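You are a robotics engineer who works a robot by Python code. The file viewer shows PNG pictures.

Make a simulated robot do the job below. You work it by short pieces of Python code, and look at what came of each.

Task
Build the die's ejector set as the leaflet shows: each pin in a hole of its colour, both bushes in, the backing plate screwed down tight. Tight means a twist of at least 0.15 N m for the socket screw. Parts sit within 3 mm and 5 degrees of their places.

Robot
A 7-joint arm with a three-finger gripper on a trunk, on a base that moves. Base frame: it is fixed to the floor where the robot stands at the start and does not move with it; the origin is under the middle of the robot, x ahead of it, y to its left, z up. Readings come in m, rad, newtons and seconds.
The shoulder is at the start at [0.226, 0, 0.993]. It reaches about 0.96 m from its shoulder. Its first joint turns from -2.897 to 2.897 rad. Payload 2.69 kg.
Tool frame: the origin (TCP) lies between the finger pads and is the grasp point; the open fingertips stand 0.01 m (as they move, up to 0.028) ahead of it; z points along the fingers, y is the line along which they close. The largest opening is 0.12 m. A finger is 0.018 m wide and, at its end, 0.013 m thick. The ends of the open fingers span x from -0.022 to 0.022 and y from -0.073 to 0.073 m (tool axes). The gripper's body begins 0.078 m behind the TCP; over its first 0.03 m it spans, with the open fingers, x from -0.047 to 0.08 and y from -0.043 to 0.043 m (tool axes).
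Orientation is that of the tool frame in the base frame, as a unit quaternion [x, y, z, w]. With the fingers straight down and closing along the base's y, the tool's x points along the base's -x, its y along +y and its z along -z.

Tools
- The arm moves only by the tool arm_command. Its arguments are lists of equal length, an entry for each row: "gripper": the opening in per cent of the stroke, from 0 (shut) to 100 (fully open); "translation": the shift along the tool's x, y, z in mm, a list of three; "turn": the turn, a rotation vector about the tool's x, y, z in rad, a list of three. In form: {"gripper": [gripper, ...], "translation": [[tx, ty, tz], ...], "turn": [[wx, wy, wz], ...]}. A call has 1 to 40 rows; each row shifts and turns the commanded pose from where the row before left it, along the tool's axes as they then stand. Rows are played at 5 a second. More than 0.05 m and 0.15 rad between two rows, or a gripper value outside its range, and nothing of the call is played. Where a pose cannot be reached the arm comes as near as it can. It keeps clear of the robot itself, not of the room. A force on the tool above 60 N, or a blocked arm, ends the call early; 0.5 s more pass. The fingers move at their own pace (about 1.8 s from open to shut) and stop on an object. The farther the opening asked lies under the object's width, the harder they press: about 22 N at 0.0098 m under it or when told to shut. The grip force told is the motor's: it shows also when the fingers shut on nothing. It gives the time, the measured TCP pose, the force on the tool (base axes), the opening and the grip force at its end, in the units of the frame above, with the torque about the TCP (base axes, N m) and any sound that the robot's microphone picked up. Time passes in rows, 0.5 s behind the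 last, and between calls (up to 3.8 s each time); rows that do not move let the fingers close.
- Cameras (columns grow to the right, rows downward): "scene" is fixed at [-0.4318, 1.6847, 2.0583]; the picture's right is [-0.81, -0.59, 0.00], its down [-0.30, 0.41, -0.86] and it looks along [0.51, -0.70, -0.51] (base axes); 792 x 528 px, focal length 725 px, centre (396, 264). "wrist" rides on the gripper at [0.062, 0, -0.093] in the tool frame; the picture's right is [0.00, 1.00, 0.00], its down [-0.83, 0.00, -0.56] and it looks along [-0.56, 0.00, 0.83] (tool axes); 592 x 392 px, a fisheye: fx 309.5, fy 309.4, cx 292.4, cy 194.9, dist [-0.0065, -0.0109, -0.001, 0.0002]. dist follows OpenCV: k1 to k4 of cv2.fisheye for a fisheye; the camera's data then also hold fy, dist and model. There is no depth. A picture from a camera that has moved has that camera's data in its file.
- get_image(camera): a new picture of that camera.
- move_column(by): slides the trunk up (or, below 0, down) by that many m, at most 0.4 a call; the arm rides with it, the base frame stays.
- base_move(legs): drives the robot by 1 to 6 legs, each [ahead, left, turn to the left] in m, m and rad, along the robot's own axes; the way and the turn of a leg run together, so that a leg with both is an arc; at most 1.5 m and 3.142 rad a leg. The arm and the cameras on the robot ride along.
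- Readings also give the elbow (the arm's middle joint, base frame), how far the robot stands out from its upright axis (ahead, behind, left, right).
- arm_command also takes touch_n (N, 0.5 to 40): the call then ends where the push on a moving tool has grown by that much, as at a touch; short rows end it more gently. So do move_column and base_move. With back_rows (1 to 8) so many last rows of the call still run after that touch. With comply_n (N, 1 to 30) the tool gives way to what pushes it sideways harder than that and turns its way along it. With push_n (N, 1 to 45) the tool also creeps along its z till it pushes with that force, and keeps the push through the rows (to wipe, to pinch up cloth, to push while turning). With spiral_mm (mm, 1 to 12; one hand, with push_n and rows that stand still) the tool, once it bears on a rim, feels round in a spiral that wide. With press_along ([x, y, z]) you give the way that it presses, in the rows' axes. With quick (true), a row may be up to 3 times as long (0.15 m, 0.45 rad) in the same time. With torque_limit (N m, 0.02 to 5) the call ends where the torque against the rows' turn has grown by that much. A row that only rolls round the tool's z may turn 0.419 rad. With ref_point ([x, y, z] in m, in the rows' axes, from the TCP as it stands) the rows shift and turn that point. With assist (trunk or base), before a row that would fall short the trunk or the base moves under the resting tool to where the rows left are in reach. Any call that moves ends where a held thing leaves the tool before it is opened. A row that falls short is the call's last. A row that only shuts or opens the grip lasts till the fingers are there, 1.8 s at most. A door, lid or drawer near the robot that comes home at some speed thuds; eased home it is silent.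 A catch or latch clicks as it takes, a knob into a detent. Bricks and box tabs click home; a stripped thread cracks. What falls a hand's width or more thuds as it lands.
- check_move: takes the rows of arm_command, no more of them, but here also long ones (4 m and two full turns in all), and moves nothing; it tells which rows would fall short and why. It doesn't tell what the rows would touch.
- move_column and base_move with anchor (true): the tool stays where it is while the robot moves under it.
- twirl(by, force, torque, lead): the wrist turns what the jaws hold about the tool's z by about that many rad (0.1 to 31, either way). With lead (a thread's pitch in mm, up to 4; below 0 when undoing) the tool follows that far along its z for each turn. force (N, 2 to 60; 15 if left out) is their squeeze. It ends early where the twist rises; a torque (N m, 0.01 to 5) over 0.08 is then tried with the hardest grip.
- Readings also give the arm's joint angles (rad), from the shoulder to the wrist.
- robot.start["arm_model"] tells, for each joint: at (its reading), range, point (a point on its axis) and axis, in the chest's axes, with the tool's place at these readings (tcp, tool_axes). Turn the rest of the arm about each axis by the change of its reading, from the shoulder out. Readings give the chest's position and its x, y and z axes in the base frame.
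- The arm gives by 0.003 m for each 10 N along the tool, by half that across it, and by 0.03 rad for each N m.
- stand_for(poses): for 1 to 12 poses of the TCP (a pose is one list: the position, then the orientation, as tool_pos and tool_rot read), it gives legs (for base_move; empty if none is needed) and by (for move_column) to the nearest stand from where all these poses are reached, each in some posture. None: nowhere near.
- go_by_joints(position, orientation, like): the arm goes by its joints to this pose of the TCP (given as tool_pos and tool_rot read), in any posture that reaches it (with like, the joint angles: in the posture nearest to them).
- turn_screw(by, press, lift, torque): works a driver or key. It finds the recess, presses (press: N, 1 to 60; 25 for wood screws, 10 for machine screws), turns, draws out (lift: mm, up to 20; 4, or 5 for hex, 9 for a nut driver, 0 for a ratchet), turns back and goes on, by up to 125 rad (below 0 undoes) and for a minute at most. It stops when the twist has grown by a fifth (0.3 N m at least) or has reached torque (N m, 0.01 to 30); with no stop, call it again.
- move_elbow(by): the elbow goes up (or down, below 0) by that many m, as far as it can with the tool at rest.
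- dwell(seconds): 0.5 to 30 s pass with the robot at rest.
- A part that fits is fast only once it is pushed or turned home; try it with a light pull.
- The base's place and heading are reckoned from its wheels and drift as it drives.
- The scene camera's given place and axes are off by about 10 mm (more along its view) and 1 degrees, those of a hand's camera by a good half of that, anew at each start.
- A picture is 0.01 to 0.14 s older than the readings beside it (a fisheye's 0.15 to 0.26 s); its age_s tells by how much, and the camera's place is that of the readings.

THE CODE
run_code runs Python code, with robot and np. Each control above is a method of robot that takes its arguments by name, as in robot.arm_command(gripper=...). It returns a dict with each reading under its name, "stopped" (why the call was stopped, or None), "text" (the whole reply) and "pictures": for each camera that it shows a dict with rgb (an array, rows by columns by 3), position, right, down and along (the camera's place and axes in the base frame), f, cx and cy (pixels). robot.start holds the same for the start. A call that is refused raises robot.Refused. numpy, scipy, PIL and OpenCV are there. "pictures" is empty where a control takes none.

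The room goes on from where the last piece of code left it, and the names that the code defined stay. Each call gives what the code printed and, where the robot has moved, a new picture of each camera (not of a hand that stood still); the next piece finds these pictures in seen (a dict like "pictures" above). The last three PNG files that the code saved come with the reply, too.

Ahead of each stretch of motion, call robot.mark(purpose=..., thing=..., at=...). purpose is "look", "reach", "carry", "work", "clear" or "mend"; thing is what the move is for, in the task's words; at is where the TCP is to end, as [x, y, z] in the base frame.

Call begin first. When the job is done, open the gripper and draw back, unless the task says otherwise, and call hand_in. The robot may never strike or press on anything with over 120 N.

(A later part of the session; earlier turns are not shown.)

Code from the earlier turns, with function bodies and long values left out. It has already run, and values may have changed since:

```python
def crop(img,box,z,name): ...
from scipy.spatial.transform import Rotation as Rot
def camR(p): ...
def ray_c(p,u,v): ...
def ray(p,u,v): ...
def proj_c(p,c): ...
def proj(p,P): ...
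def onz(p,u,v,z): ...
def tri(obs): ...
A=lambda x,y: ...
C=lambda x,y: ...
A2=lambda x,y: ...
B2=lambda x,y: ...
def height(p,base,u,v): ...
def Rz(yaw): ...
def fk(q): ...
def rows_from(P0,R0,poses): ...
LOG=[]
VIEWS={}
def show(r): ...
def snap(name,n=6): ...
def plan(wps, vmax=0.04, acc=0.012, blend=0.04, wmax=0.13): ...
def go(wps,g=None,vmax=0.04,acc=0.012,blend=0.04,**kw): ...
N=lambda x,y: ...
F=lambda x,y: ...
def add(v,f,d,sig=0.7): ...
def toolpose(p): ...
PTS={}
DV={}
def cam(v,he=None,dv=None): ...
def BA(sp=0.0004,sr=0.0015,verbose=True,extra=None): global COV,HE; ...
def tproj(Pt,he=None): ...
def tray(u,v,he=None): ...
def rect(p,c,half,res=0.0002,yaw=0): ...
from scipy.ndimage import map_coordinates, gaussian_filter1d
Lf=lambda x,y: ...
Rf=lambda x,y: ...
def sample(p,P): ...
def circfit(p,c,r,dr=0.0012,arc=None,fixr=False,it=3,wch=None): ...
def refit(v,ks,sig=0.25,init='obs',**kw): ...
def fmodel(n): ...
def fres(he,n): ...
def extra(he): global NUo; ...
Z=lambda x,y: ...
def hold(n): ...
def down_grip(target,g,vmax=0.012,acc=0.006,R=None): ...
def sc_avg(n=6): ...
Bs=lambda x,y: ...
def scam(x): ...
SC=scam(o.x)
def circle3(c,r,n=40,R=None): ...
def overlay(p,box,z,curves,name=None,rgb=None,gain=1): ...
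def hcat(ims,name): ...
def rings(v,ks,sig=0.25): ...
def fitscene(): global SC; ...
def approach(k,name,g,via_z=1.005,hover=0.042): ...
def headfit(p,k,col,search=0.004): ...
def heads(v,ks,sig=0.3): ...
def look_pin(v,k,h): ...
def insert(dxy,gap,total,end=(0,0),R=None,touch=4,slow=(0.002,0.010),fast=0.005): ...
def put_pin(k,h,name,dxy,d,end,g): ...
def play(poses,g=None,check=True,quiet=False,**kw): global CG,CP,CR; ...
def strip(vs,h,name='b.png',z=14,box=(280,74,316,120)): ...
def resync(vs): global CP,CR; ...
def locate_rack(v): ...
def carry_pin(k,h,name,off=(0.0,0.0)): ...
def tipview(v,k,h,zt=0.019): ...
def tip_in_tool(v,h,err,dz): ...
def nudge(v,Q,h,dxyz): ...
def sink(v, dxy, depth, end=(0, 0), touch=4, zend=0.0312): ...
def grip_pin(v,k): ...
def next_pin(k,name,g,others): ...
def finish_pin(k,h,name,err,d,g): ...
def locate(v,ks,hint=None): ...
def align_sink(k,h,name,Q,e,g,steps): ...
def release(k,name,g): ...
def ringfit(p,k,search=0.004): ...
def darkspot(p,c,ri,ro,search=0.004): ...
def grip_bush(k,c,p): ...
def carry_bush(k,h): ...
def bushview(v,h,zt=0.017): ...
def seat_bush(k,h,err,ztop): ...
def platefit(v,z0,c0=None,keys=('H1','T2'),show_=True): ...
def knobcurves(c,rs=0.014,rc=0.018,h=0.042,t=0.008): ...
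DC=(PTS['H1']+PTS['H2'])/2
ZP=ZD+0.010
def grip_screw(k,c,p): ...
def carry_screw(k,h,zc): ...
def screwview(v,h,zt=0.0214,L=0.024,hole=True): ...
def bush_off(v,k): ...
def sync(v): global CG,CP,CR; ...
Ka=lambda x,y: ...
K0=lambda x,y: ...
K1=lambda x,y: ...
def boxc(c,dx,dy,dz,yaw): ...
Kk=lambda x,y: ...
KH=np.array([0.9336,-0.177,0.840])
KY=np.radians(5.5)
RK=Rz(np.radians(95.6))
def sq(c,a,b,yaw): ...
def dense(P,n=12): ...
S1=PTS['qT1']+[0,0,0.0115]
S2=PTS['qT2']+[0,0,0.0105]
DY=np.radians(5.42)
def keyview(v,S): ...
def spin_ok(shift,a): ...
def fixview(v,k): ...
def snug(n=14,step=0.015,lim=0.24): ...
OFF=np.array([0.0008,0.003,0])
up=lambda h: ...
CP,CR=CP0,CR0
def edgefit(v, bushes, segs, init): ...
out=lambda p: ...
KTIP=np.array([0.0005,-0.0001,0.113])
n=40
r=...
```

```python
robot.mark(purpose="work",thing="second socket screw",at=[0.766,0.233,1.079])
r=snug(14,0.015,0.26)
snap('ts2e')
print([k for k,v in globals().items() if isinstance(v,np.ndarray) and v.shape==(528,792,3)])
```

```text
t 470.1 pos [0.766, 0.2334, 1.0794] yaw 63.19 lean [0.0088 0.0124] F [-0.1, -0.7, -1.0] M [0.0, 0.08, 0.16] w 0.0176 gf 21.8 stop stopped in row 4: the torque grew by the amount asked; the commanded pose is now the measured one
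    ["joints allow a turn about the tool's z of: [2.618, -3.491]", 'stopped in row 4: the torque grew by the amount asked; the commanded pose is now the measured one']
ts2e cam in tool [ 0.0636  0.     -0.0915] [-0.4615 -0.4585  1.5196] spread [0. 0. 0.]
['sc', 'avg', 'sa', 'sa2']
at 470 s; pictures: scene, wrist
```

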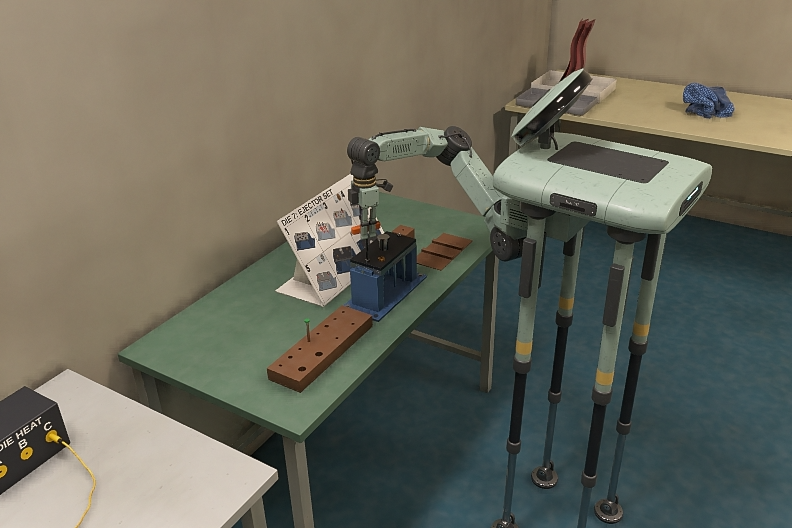

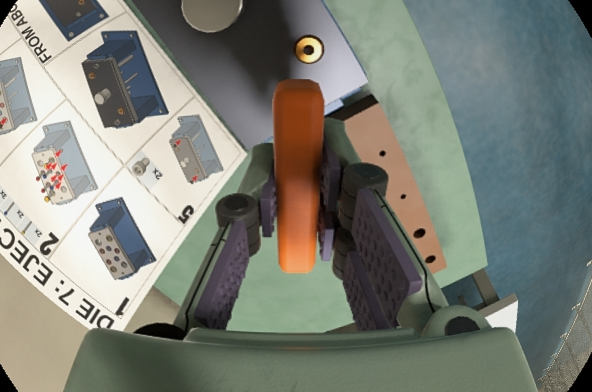

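```python
for r_ in LOG[-22:-11]: print(r_['t'],r_['tool_pos'],r_['tool_rot'],r_['width'],r_['joint angles'],r_['robot x, y, heading'],r_['contact_force'])
ims=[]
for v in ('bk','gk'):
    p=cam(v);print(v,p['T'],DV.get(v))
    ims.append(overlay(p,(150,0,450,392),2,[(dense(sq(KH,.06,.06,KY)),'lime'),(circle3(KH,.0045),'red')]))
sa=sc_avg(10);u,w=proj(SC,KH).round().astype(int)
ims.append(overlay(SC,(u-20,w-30,u+20,w+26),14,[(dense(sq(KH,.06,.06,KY)),'lime'),(circle3(KH,.0045),'red')],rgb=sa,gain=1.6))
hcat(ims,'a.png');SA_block=sa
```

```text
235.7 [0.7635, 0.2296, 0.9956] [0.641, 0.767, 0.0, -0.003] 0.018 [0.981, 1.887, -1.173, 2.121, 2.058, -1.723, 2.639] [0.179, 0.164, 0.003] [0.1, 0.3, -0.7]
241.7 [0.7041, 0.4541, 0.8873] [0.739, -0.674, 0.001, 0.003] 0.0281 [0.288, 1.676, -1.393, 2.086, 1.754, -1.677, 0.157] [0.179, 0.164, 0.003] [0.1, 0.4, -0.3]
243.4 [0.7054, 0.4532, 0.8696] [0.742, -0.67, -0.003, -0.002] 0.0112 [0.3, 1.646, -1.422, 2.101, 1.71, -1.653, 0.145] [0.179, 0.164, 0.003] [-0.6, -0.7, 1.5]
248.0 [0.7848, 0.0465, 1.0212] [0.742, -0.67, -0.003, -0.002] 0.0112 [1.381, 1.874, -1.155, 1.977, 2.03, -1.805, -0.951] [0.179, 0.164, 0.003] [0.5, -0.4, 0.8]
248.9 [0.784, 0.0469, 1.0109] [0.742, -0.67, 0.001, -0.001] 0.0112 [1.384, 1.862, -1.166, 2.002, 2.011, -1.792, -0.939] [0.179, 0.164, 0.003] [0.7, 0.4, 0.0]
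251.8 [0.784, 0.0479, 0.9975] [0.742, -0.67, 0.002, -0.001] 0.0112 [1.389, 1.848, -1.192, 2.026, 1.99, -1.768, -0.934] [0.179, 0.164, 0.003] [-0.4, -0.6, -0.7]
290.3 [0.7835, 0.0458, 0.9954] [-0.557, 0.831, -0.005, -0.004] 0.0179 [1.278, 1.616, -1.061, 2.033, 1.85, -2.009, -0.349] [0.179, 0.164, 0.003] [-0.7, 0.3, 0.7]
293.5 [0.9379, -0.1773, 0.9685] [0.742, -0.67, 0.0, 0.001] 0.038 [1.127, 1.787, -1.426, 1.073, 1.695, -1.803, -1.691] [0.179, 0.164, 0.003] [-0.3, -0.1, -0.7]
295.2 [0.9336, -0.1766, 0.9188] [0.739, -0.673, 0.0, -0.003] 0.038 [1.173, 1.705, -1.435, 1.169, 1.648, -1.744, -1.648] [0.179, 0.164, 0.003] [-0.1, -0.5, -0.3]
297.0 [0.9342, -0.177, 0.9198] [0.742, -0.67, -0.001, 0.001] 0.0176 [1.168, 1.723, -1.461, 1.161, 1.665, -1.735, -1.66] [0.179, 0.164, 0.003] [0.1, 0.1, -0.3]
300.3 [0.7813, 0.0469, 1.1006] [0.742, -0.67, -0.001, 0.001] 0.0176 [1.361, 2.0, -1.063, 1.829, 2.147, -1.902, -0.99] [0.179, 0.1639, 0.003] [-1.1, 0.7, -1.7]
bk [ 0.9333 -0.1768  0.9191] None
gk [ 0.9342 -0.1773  0.9199] None
at 470 s; pictures: a.png
```

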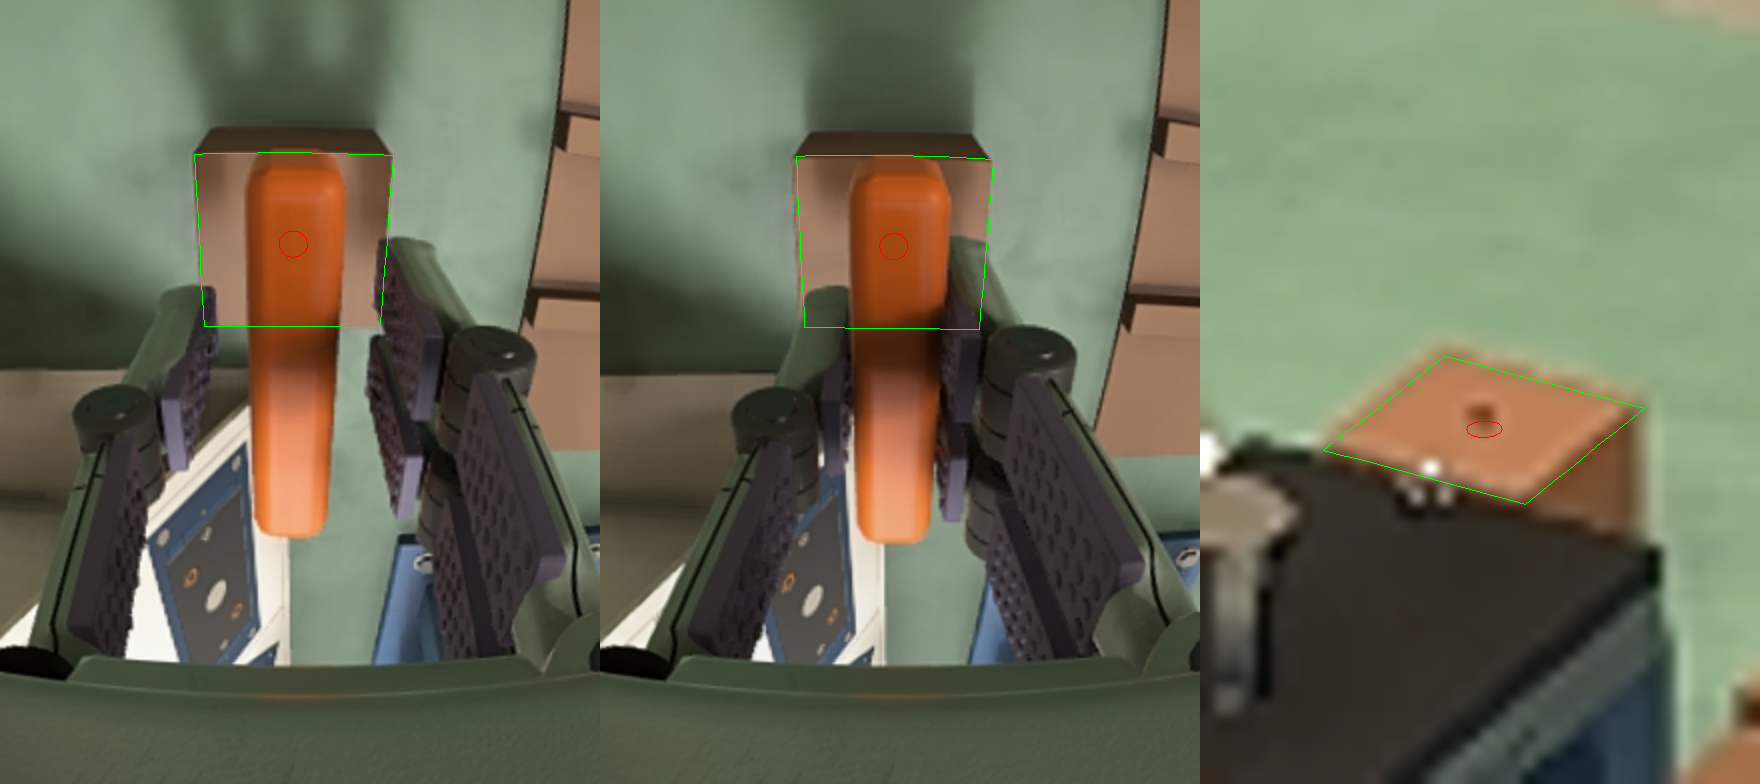

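```python
sync('ts2e');CG=0
c0,r0=CP.copy(),CR
Re=r0*Rot.from_rotvec([0,0,-0.045]);ax=r0.apply([0,0,1])
pre=[(c0,Re),(c0-0.002*ax,Re),(c0-0.006*ax,Re),(c0-0.012*ax,Re)]
tgt=KH+OFF+[0,0,0.013]-RK.apply(KTIP)
CP,CR=pre[-1]
Rm=Rz(np.radians(80))
rest=plan([(np.array([0.770,0.225,1.142]),Re),(np.array([0.812,0.04,1.135]),Rm),(tgt+[0,0,0.05],RK),(tgt,RK)],vmax=0.035,acc=0.009,blend=[0.035,0.06,0.04])
CP,CR=c0,r0
poses=pre+rest+[rest[-1]]
for P_,R_ in poses: print(np.round(P_+R_.apply(KTIP),3))
robot.mark(purpose="carry",thing="hex key",at=[0.934,-0.174,0.92])
r=play(poses,0)
snap('rk1')
p=cam('rk1');print(p['T']+p['R'].apply(KTIP)-KH)
sa=sc_avg(10);u,w=proj(SC,KH).round().astype(int)
hcat([overlay(p,(220,30,380,230),4,[(dense(sq(KH+OFF,.06,.06,KY)),'lime'),(circle3(KH+OFF,.0045),'red')]),overlay(SC,(u-20,w-40,u+20,w+16),14,[],rgb=sa,gain=1.6)],'a.png')
```

```text
[0.766 0.233 0.966]
[0.766 0.233 0.968]
[0.766 0.233 0.972]
[0.766 0.233 0.978]
[0.767 0.232 0.984]
[0.768 0.23  0.999]
[0.772 0.22  1.019]
[0.778 0.191 1.028]
[0.785 0.159 1.026]
[0.793 0.127 1.025]
[0.8   0.095 1.024]
[0.808 0.063 1.021]
[0.819 0.033 1.014]
[0.832 0.005 1.002]
[ 0.847 -0.021  0.988]
[ 0.862 -0.047  0.974]
[ 0.877 -0.074  0.959]
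[ 0.892 -0.1    0.944]
[ 0.907 -0.126  0.93 ]
[ 0.922 -0.152  0.915]
[ 0.931 -0.169  0.892]
[ 0.934 -0.174  0.871]
[ 0.934 -0.174  0.857]
[ 0.934 -0.174  0.853]
[ 0.934 -0.174  0.853]
t 475.2 pos [0.9334, -0.1748, 0.9689] yaw 95.43 lean [0.0027 0.003 ] F [0.6, 1.2, -0.8] M [0.01, -0.02, 0.02] w 0.0176 gf 21.6 stop None
    ["joints allow a turn about the tool's z of: [4.189, -1.745]"]
    meas-cmd mm [-0.85 -1.29  2.9 ] mrad [ 3.  -2.7 -3. ]
rk1 cam in tool [ 0.0624 -0.0001 -0.0915] [-0.4608 -0.4612  1.5164] spread [0. 0. 0.]
[0.0004 0.0017 0.0154]
at 475 s; pictures: scene, wrist, a.png
```

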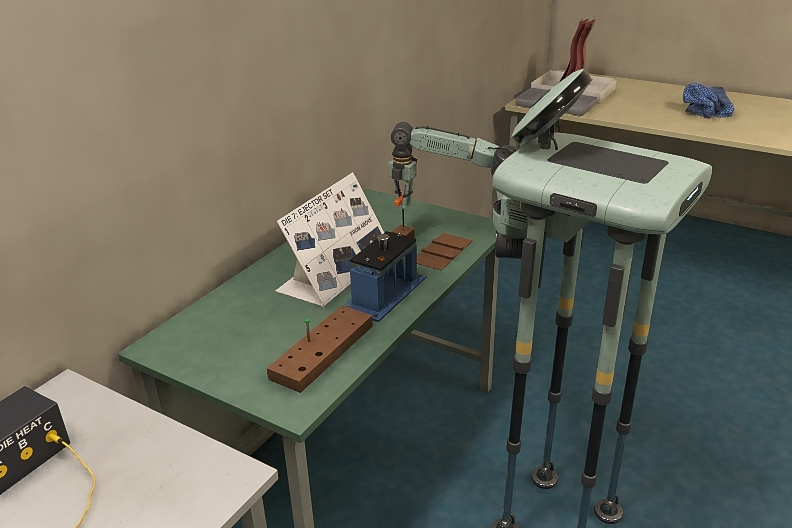

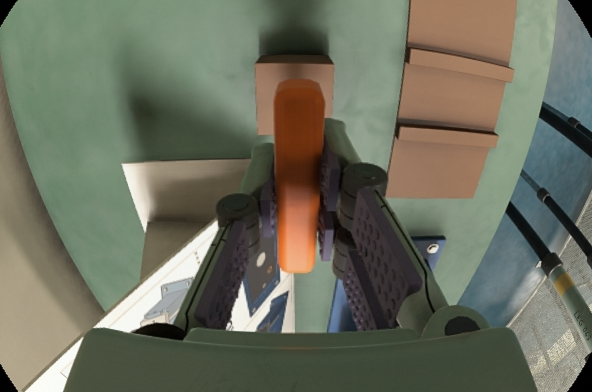

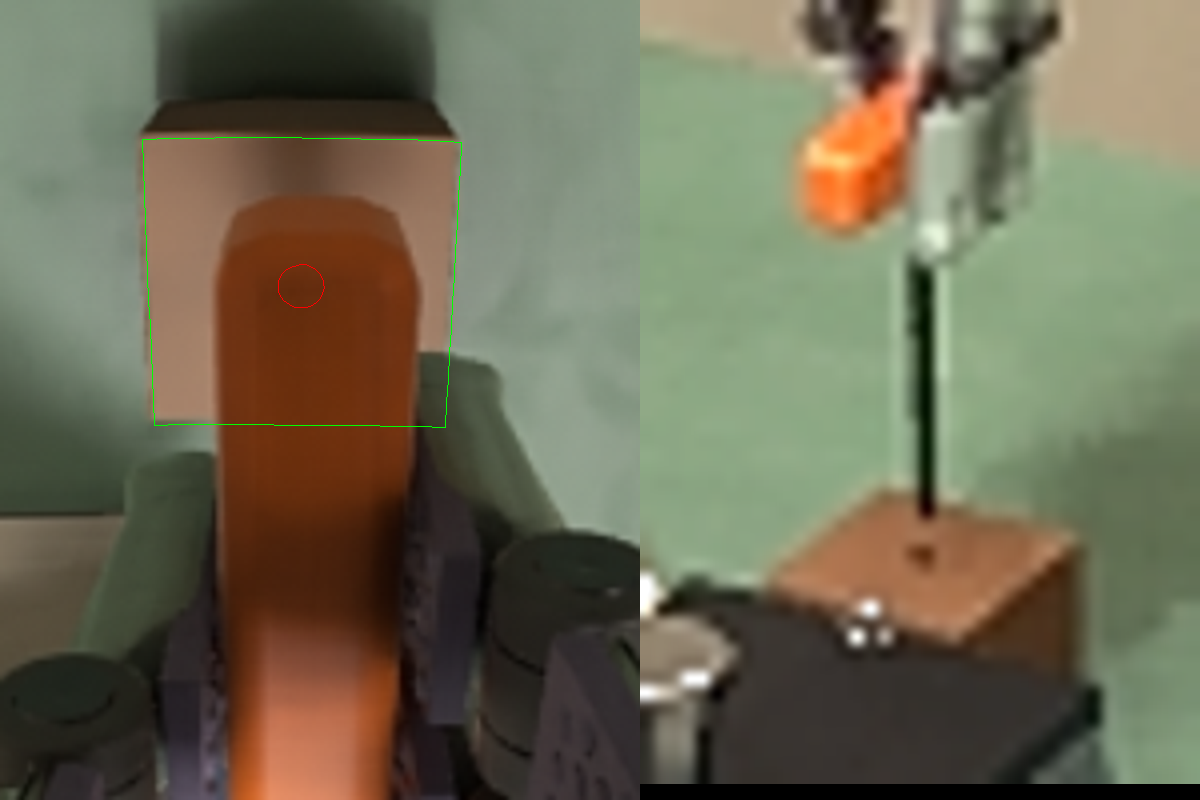

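```python
def blockfit(v,c0):
    p=cam(v);Rb=Rot.from_euler('z',KY);out={}
    for ax,sg,a,b in [(0,1,-0.025,0.02),(0,-1,-0.025,0.0),(1,-1,0.016,0.026),(1,-1,-0.027,-0.02),(1,1,0.02,0.026)]:
        es=[]
        for t in np.linspace(a,b,6):
            q_=np.zeros(3);q_[ax]=sg*0.03;q_[1-ax]=t;n=np.zeros(3);n[ax]=sg;tt=np.zeros(3);tt[1-ax]=1
            P0=c0+Rb.apply(q_);n=Rb.apply(n);ss=np.linspace(-0.003,0.003,61)
            I=sample(p,P0+ss[None,:,None]*n+np.linspace(-.001,.001,5)[:,None,None]*Rb.apply(tt)).mean(0)
            g=np.linalg.norm(gaussian_filter1d(I,4,axis=0,order=1,mode='nearest'),axis=1);es.append(sg*ss[g.argmax()])
        print(v,ax,sg,np.round(np.array(es)*1000,1))
    print('tip-c0',np.round((p['T']+p['R'].apply(KTIP)-c0)*1000,2),'axis',p['R'].apply([0,0,1]))
blockfit('gk',KH);blockfit('rk1',KH+OFF)
p=cam('rk1');tip=p['T']+p['R'].apply(KTIP);top=p['T']+p['R'].apply([-0.0006,0,0.014])
g=sa.astype(float).mean(2);gb=SA_block.astype(float).mean(2)
for row in range(w-21,w-2,2):
    seg=g[row,u-4:u+5];bg=np.linspace(seg[:2].mean(),seg[-2:].mean(),9);d_=np.clip(bg-seg,0,None);print(row,round((d_*np.arange(u-4,u+5)).sum()/d_.sum(),2))
pt=gb[w-3:w+2,u-3:u+3];d_=np.clip(np.median(pt)-pt-3,0,None);print('hole',(d_.sum(0)*np.arange(u-3,u+3)).sum()/d_.sum(),(d_.sum(1)*np.arange(w-3,w+2)).sum()/d_.sum())
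print(proj(SC,KH),proj(SC,KH+[0,0,0.015]),proj(SC,KH+[0,0,0.1]),proj(SC,tip-OFF),proj(SC,top-OFF))
hcat([overlay(cam(v),(250,60,350,290),4,[]) for v in ('gk','hk2','ts2b','rk1')],'a.png')
```

```text
gk 0 1 [1.5 1.5 1.9 1.8 1.6 0. ]
gk 0 -1 [ 0.3  0.4  0.4  0.2  0.4 -0.7]
gk 1 -1 [0.5 0.6 0.6 0.6 0.6 0.6]
gk 1 -1 [0.7 0.7 0.7 0.8 0.8 0.8]
gk 1 1 [ 0.4  0.   0.1  0.4 -1.1 -0.6]
tip-c0 [  0.29  -1.04 -33.08] axis [-0.0042 -0.0024 -1.    ]
rk1 0 1 [-0.1  1.3  1.4  1.   1.5  0.8]
rk1 0 -1 [0.7 0.6 0.3 0.7 0.3 0.7]
rk1 1 -1 [-1.1 -1.1 -1.2 -1.2 -1.2 -1.2]
rk1 1 -1 [-0.7 -0.8 -0.8 -0.8 -0.8 -0.8]
rk1 1 1 [-1.3 -1.3 -1.2 -1.2 -1.2 -1.2]
tip-c0 [-0.42 -1.31 15.37] axis [ 0.0028  0.0027 -1.    ]
209 402.54
211 402.59
213 402.61
215 402.73
217 402.72
219 402.74
221 402.89
223 403.01
225 402.45
227 404.16
hole 402.64150943396226 229.2754716981132
[402.8229 230.1596] [402.7651 226.4468] [402.4312 204.9916] [403.0743 226.2481] [402.6614 201.3062]
at 475 s; pictures: a.png
```

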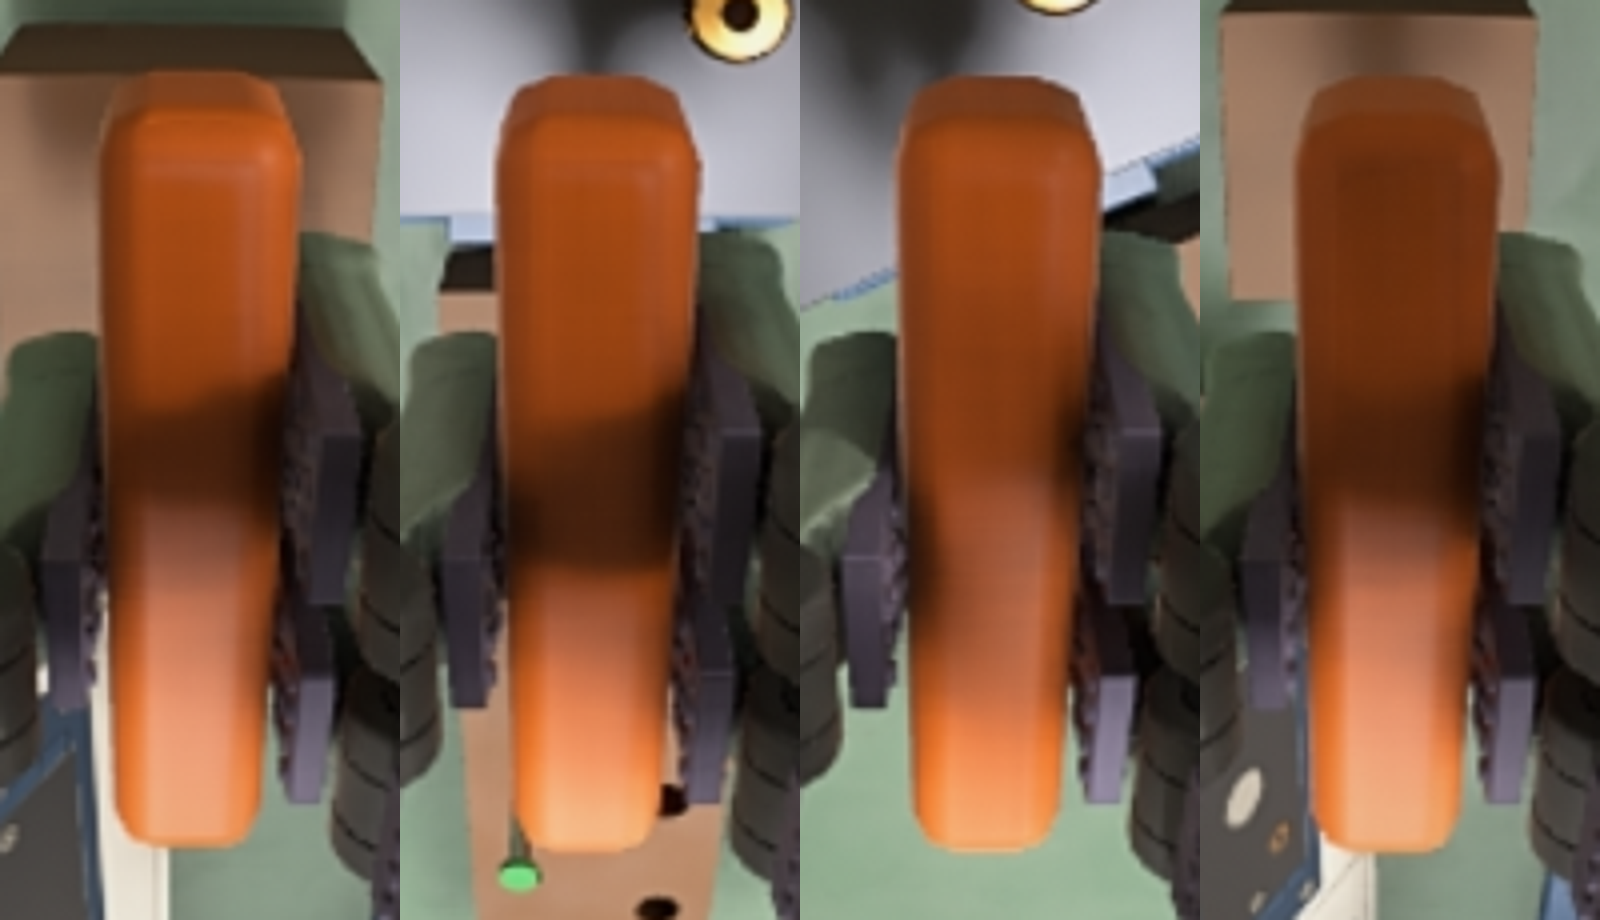

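```python
HOLE=(KH+OFF)+[0.0009,-0.0008,0]
robot.mark(purpose="carry",thing="hex key",at=[0.935,-0.174,0.92])
d=np.r_[(HOLE-tip)[:2],0]
c0=CP.copy()
r=play([(c0+d*0.6+[0,0,-0.003],RK),(c0+d+[0,0,-0.007],RK),(c0+d+[0,0,-0.010],RK)],0)
snap('rk2',1);p=cam('rk2');tip2=p['T']+p['R'].apply(KTIP);e=HOLE-tip2;print('hole-tip mm',e*1000)
d=np.r_[e[:2],0]*0.8 if np.linalg.norm(e[:2])>0.0005 else np.zeros(3)
c0=CP.copy()
zs=np.cumsum([0.002,0.002,0.002,0.002,0.003,0.004,0.005,0.005,0.005,0.004,0.003,0.002,0.002,0.002])
r=play([(c0+d+[0,0,-z_],RK) for z_ in zs],0,touch_n=3)
snap('rk3');p=cam('rk3');print('hole-tip mm',(HOLE-p['T']-p['R'].apply(KTIP))*1000)
```

```text
t 476.3 pos [0.9339, -0.1742, 0.9592] yaw 95.43 lean [0.0027 0.003 ] F [-0.8, -0.6, -1.6] M [0.01, -0.04, 0.0] w 0.0176 gf 22.2 stop None
    ["joints allow a turn about the tool's z of: [4.189, -1.745]"]
    meas-cmd mm [-1.67 -1.2   3.2 ] mrad [ 3.  -2.7 -3. ]
rk2 cam in tool [ 0.0618 -0.0009 -0.0927] [-0.4616 -0.4601  1.5174] spread [0. 0. 0.]
hole-tip mm [ 0.5904 -0.396  -6.2563]
t 479.8 pos [0.9363, -0.1753, 0.9198] yaw 95.43 lean [0.0027 0.003 ] F [0.5, 0.1, -1.5] M [0.02, 0.02, -0.01] w 0.0176 gf 21.4 stop stopped in row 14: the force on the tool changed by as much as was asked; the commanded pose now lies on the row's line, as far along as the tool got
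    ["joints allow a turn about the tool's z of: [4.189, -1.745]", "stopped in row 14: the force on the tool changed by as much as was asked; the commanded pose now lies on the row's line, as far along as the tool got"]
    meas-cmd mm [ 0.26 -1.98  0.  ] mrad [ 3.  -2.7 -3. ]
rk3 cam in tool [ 0.0601  0.002  -0.0918] [-0.4641 -0.4611  1.5143] spread [0. 0. 0.]
hole-tip mm [-0.1805 -0.2428 33.5162]
at 480 s; pictures: scene, wrist
```

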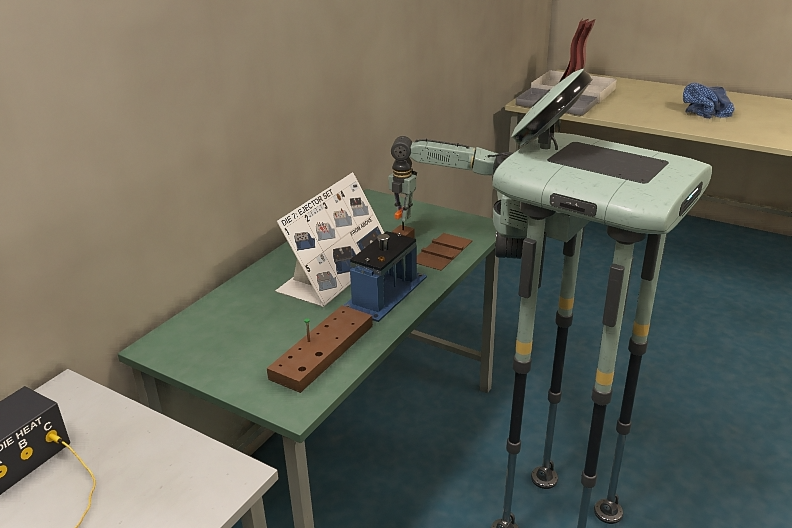

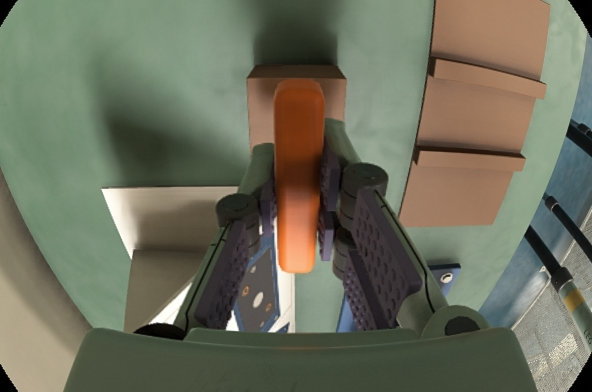

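```python
end=np.array([0.79,-0.12,1.17])
robot.mark(purpose="clear",thing="hex key",at=end.tolist())
ps=plan([(CP+[0,0,0.085],RK),(end,RK)],vmax=0.035,acc=0.009,blend=0.04)
poses=hold(2)+ps+[ps[-1]]
G=[32,32]+[32 if P_[2]<0.97 else 80 for P_,_ in ps]+[80]
r=play(poses,G)
p=snap('fin',10)
crop(p['rgb'],(180,150,420,350),5,'a.png')
sa=sc_avg(16);crop(sa,(255,160,485,400),5,'b.png')
crop(robot.start['pictures']['scene']['rgb'],(255,160,485,400),5,'c.png')
```

```text
Traceback (most recent call last):
  File "code102", line 6, in <module>
    r=play(poses,G)
  File "code26", line 9, in play
    if 'every row' not in c: raise RuntimeError(c)
                             ^^^^^^^^^^^^^^^^^^^^^
RuntimeError: would fall short: row 14, 15 (row 14: the arm would meet the robot's body; short by 0.006 m and 0.0 rad; another posture of the arm reaches the last pose; with assist the robot looks for a place from which the rows are in reach)
at 480 s; pictures: scene, wrist
```

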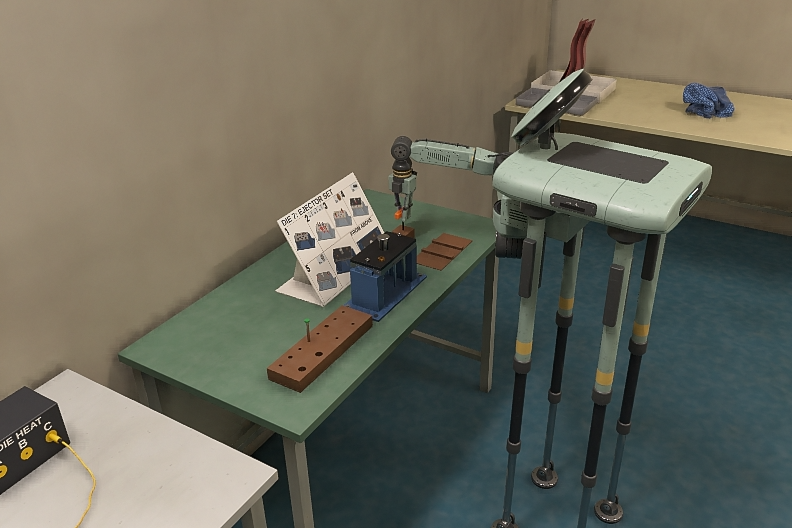

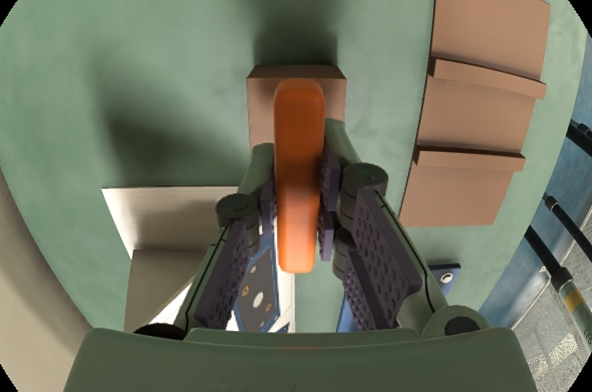

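```python
end=np.array([0.81,-0.09,1.135])
robot.mark(purpose="clear",thing="hex key",at=end.tolist())
ps=plan([(CP+[0,0,0.085],RK),(end,RK)],vmax=0.035,acc=0.009,blend=0.04)
poses=hold(2)+ps+[ps[-1]]
G=[32,32]+[32 if P_[2]<0.97 else 80 for P_,_ in ps]+[80]
r=play(poses,G)
p=snap('fin',10)
crop(p['rgb'],(180,150,420,350),5,'a.png')
sa=sc_avg(16);crop(sa,(255,160,485,400),4,'b.png')
crop(robot.start['pictures']['scene']['rgb'],(255,160,485,400),4,'c.png')
```

```text
t 483.4 pos [0.808, -0.0897, 1.1343] yaw 95.43 lean [0.0042 0.0016] F [0.1, 0.6, 0.9] M [0.02, -0.05, -0.02] w 0.0962 gf 0.1 stop None
    ["joints allow a turn about the tool's z of: [0.175, -2.094]"]
    meas-cmd mm [-2.   0.3 -0.7] mrad [ 1.6 -4.2 -3. ]
fin cam in tool [ 0.0627 -0.0015 -0.0923] [-0.4625 -0.4617  1.5168] spread [0. 0. 0.]
at 483 s; pictures: scene, wrist, a.png, b.png, c.png
```

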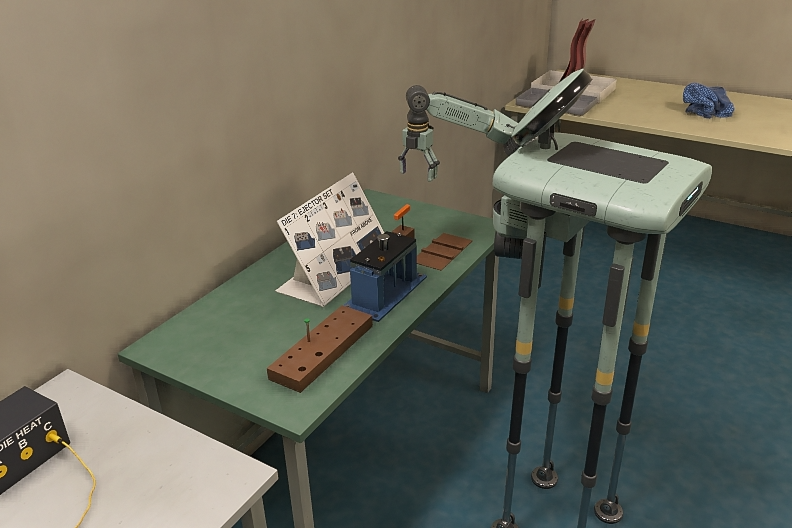

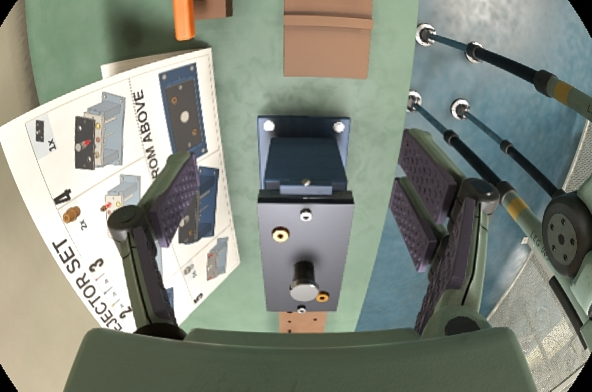

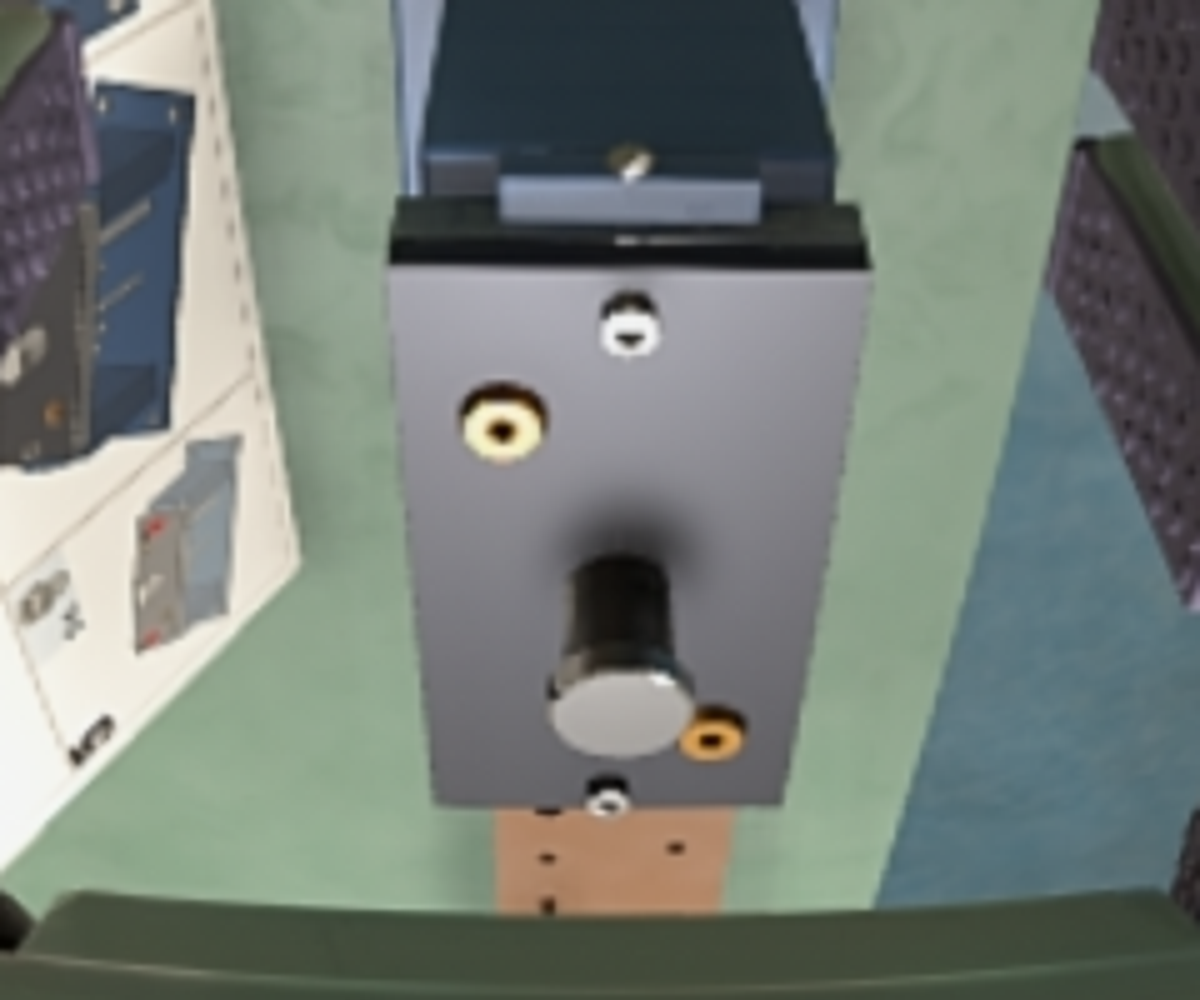

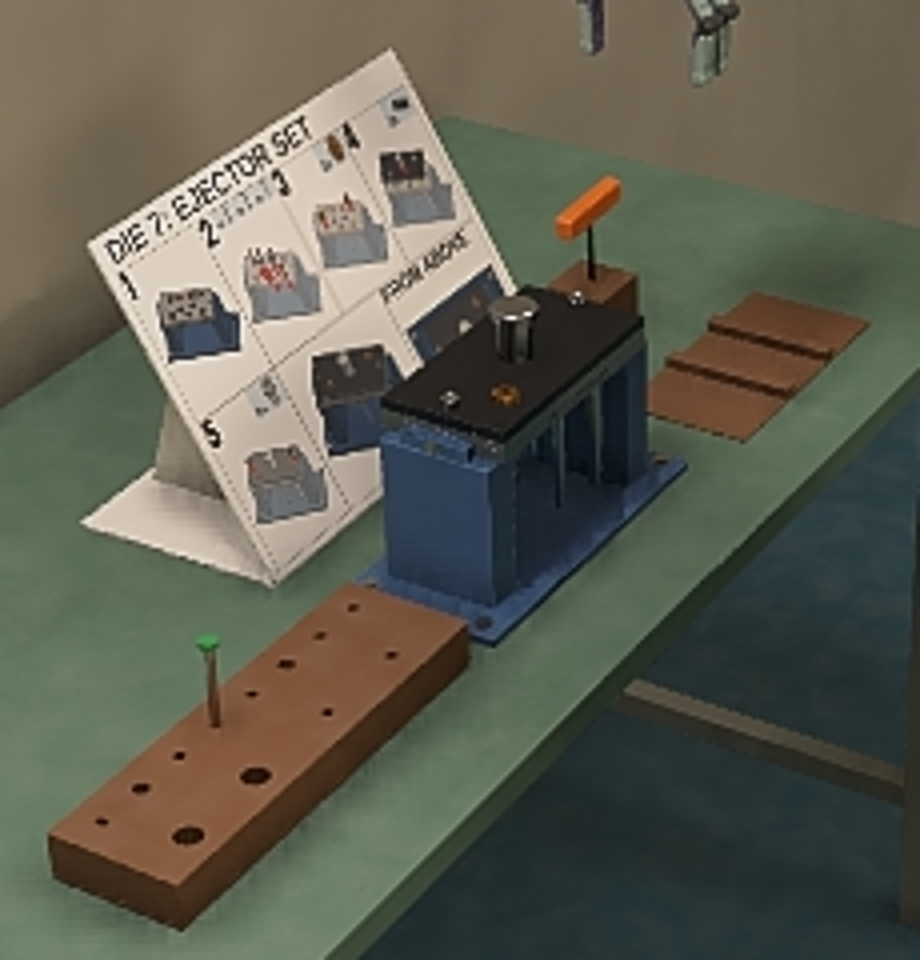

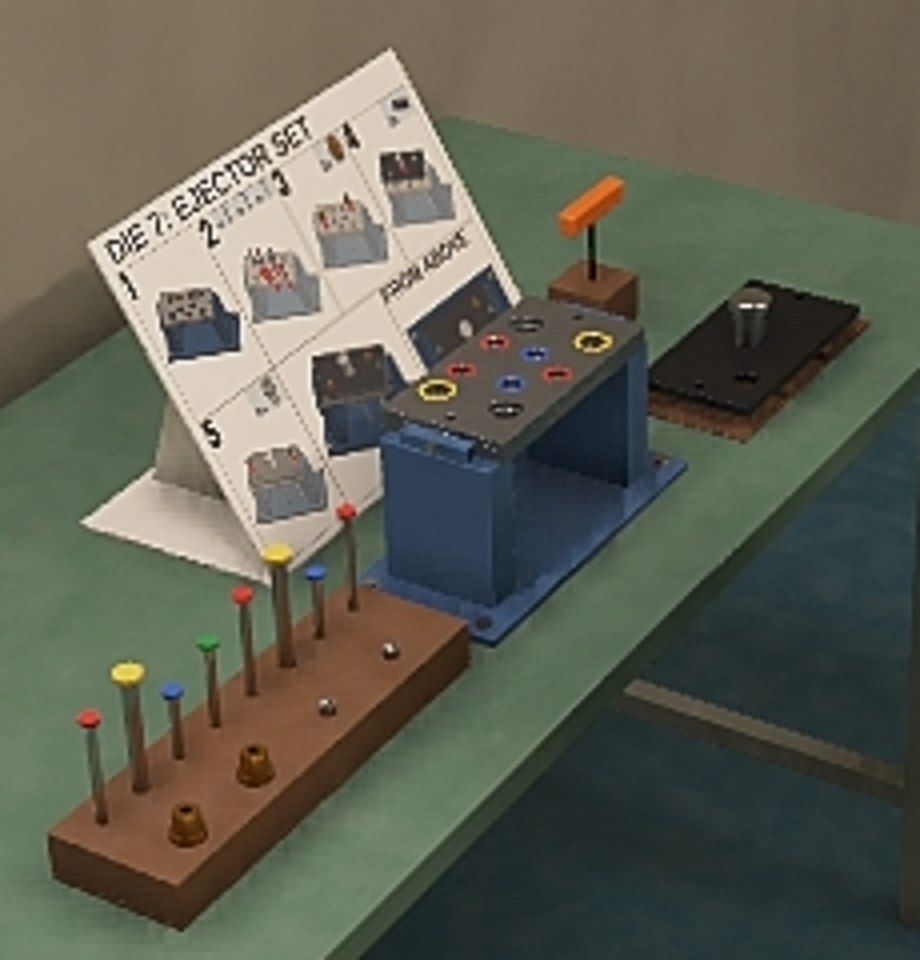

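```python
q=edgefit('fin',['H1','H2'],[(0,1,-0.1,0.10),(0,-1,-0.1,0.10),(1,1,0.015,0.05),(1,1,-0.05,-0.015),(1,-1,-0.05,0.05)],OFF)
ims=[]
for S in (S1,S2):
    u,w=proj(q,np.r_[S[:2],ZP+0.004]).round().astype(int)
    cur=[(circle3(np.r_[S[:2],ZP+0.008],.0065),'red'),(circle3(np.r_[S[:2],ZP],.0065),'cyan'),(dense(sq(np.r_[DC[:2],ZP],.1095,.2085,DY)),'lime')]+[(circle3(PTS[k]+[0,0,0.0152],.009),'cyan') for k in ('H1','H2')]
    ims.append(overlay(q,(u-24,w-24,u+30,w+24),16,cur))
hcat(ims,'a.png')
```

```text
fin [-0.52 -2.6  -3.13 -1.6  -0.95  1.08] cost 11.247399909125988 20
at 483 s; pictures: a.png
```

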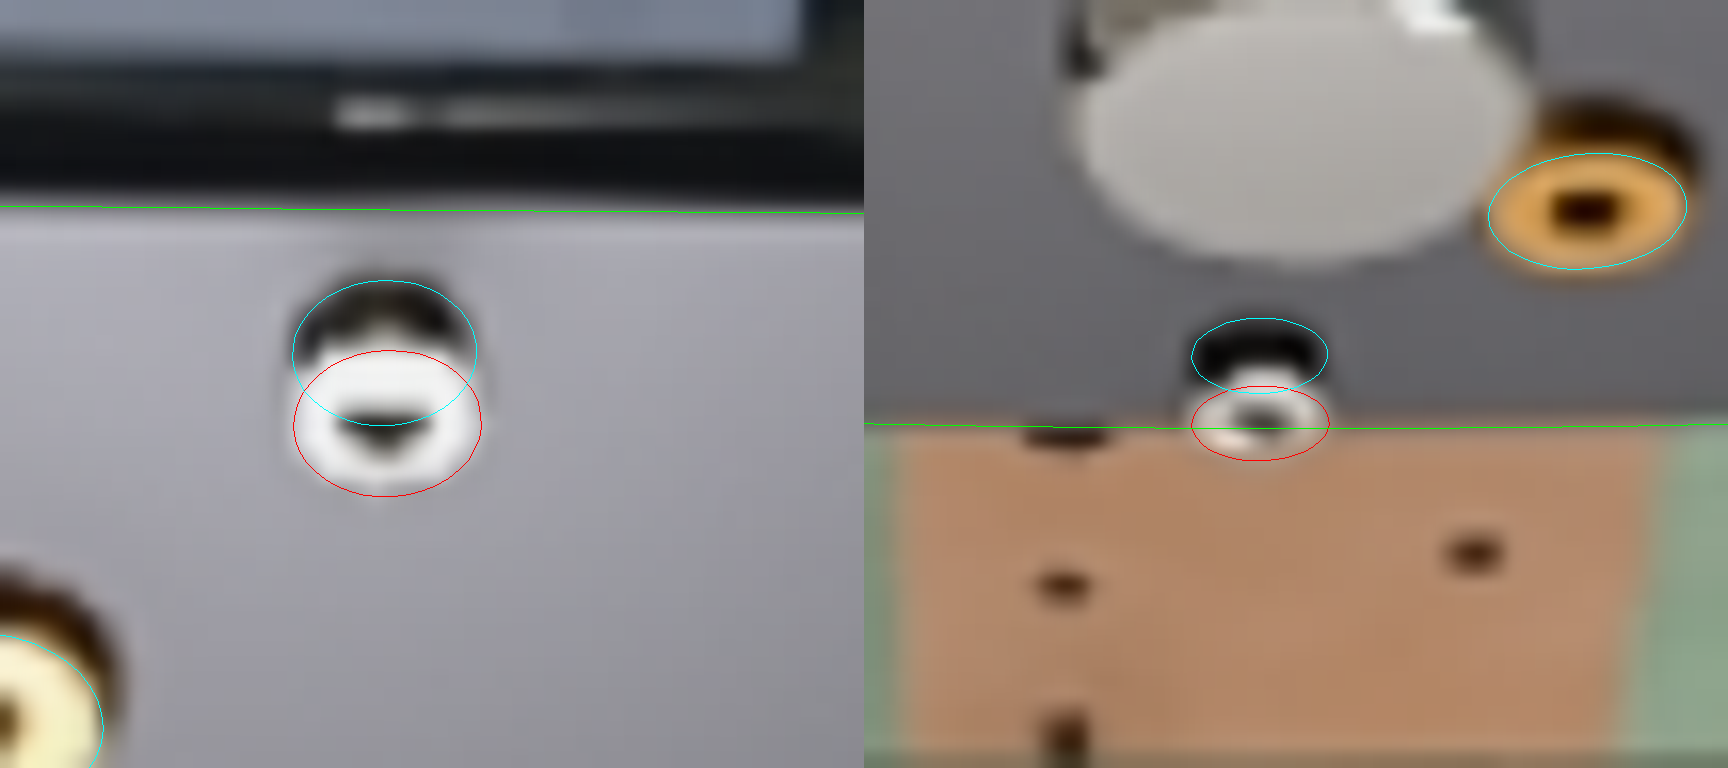

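Request:
hand_in()

```text
Handed in.
```

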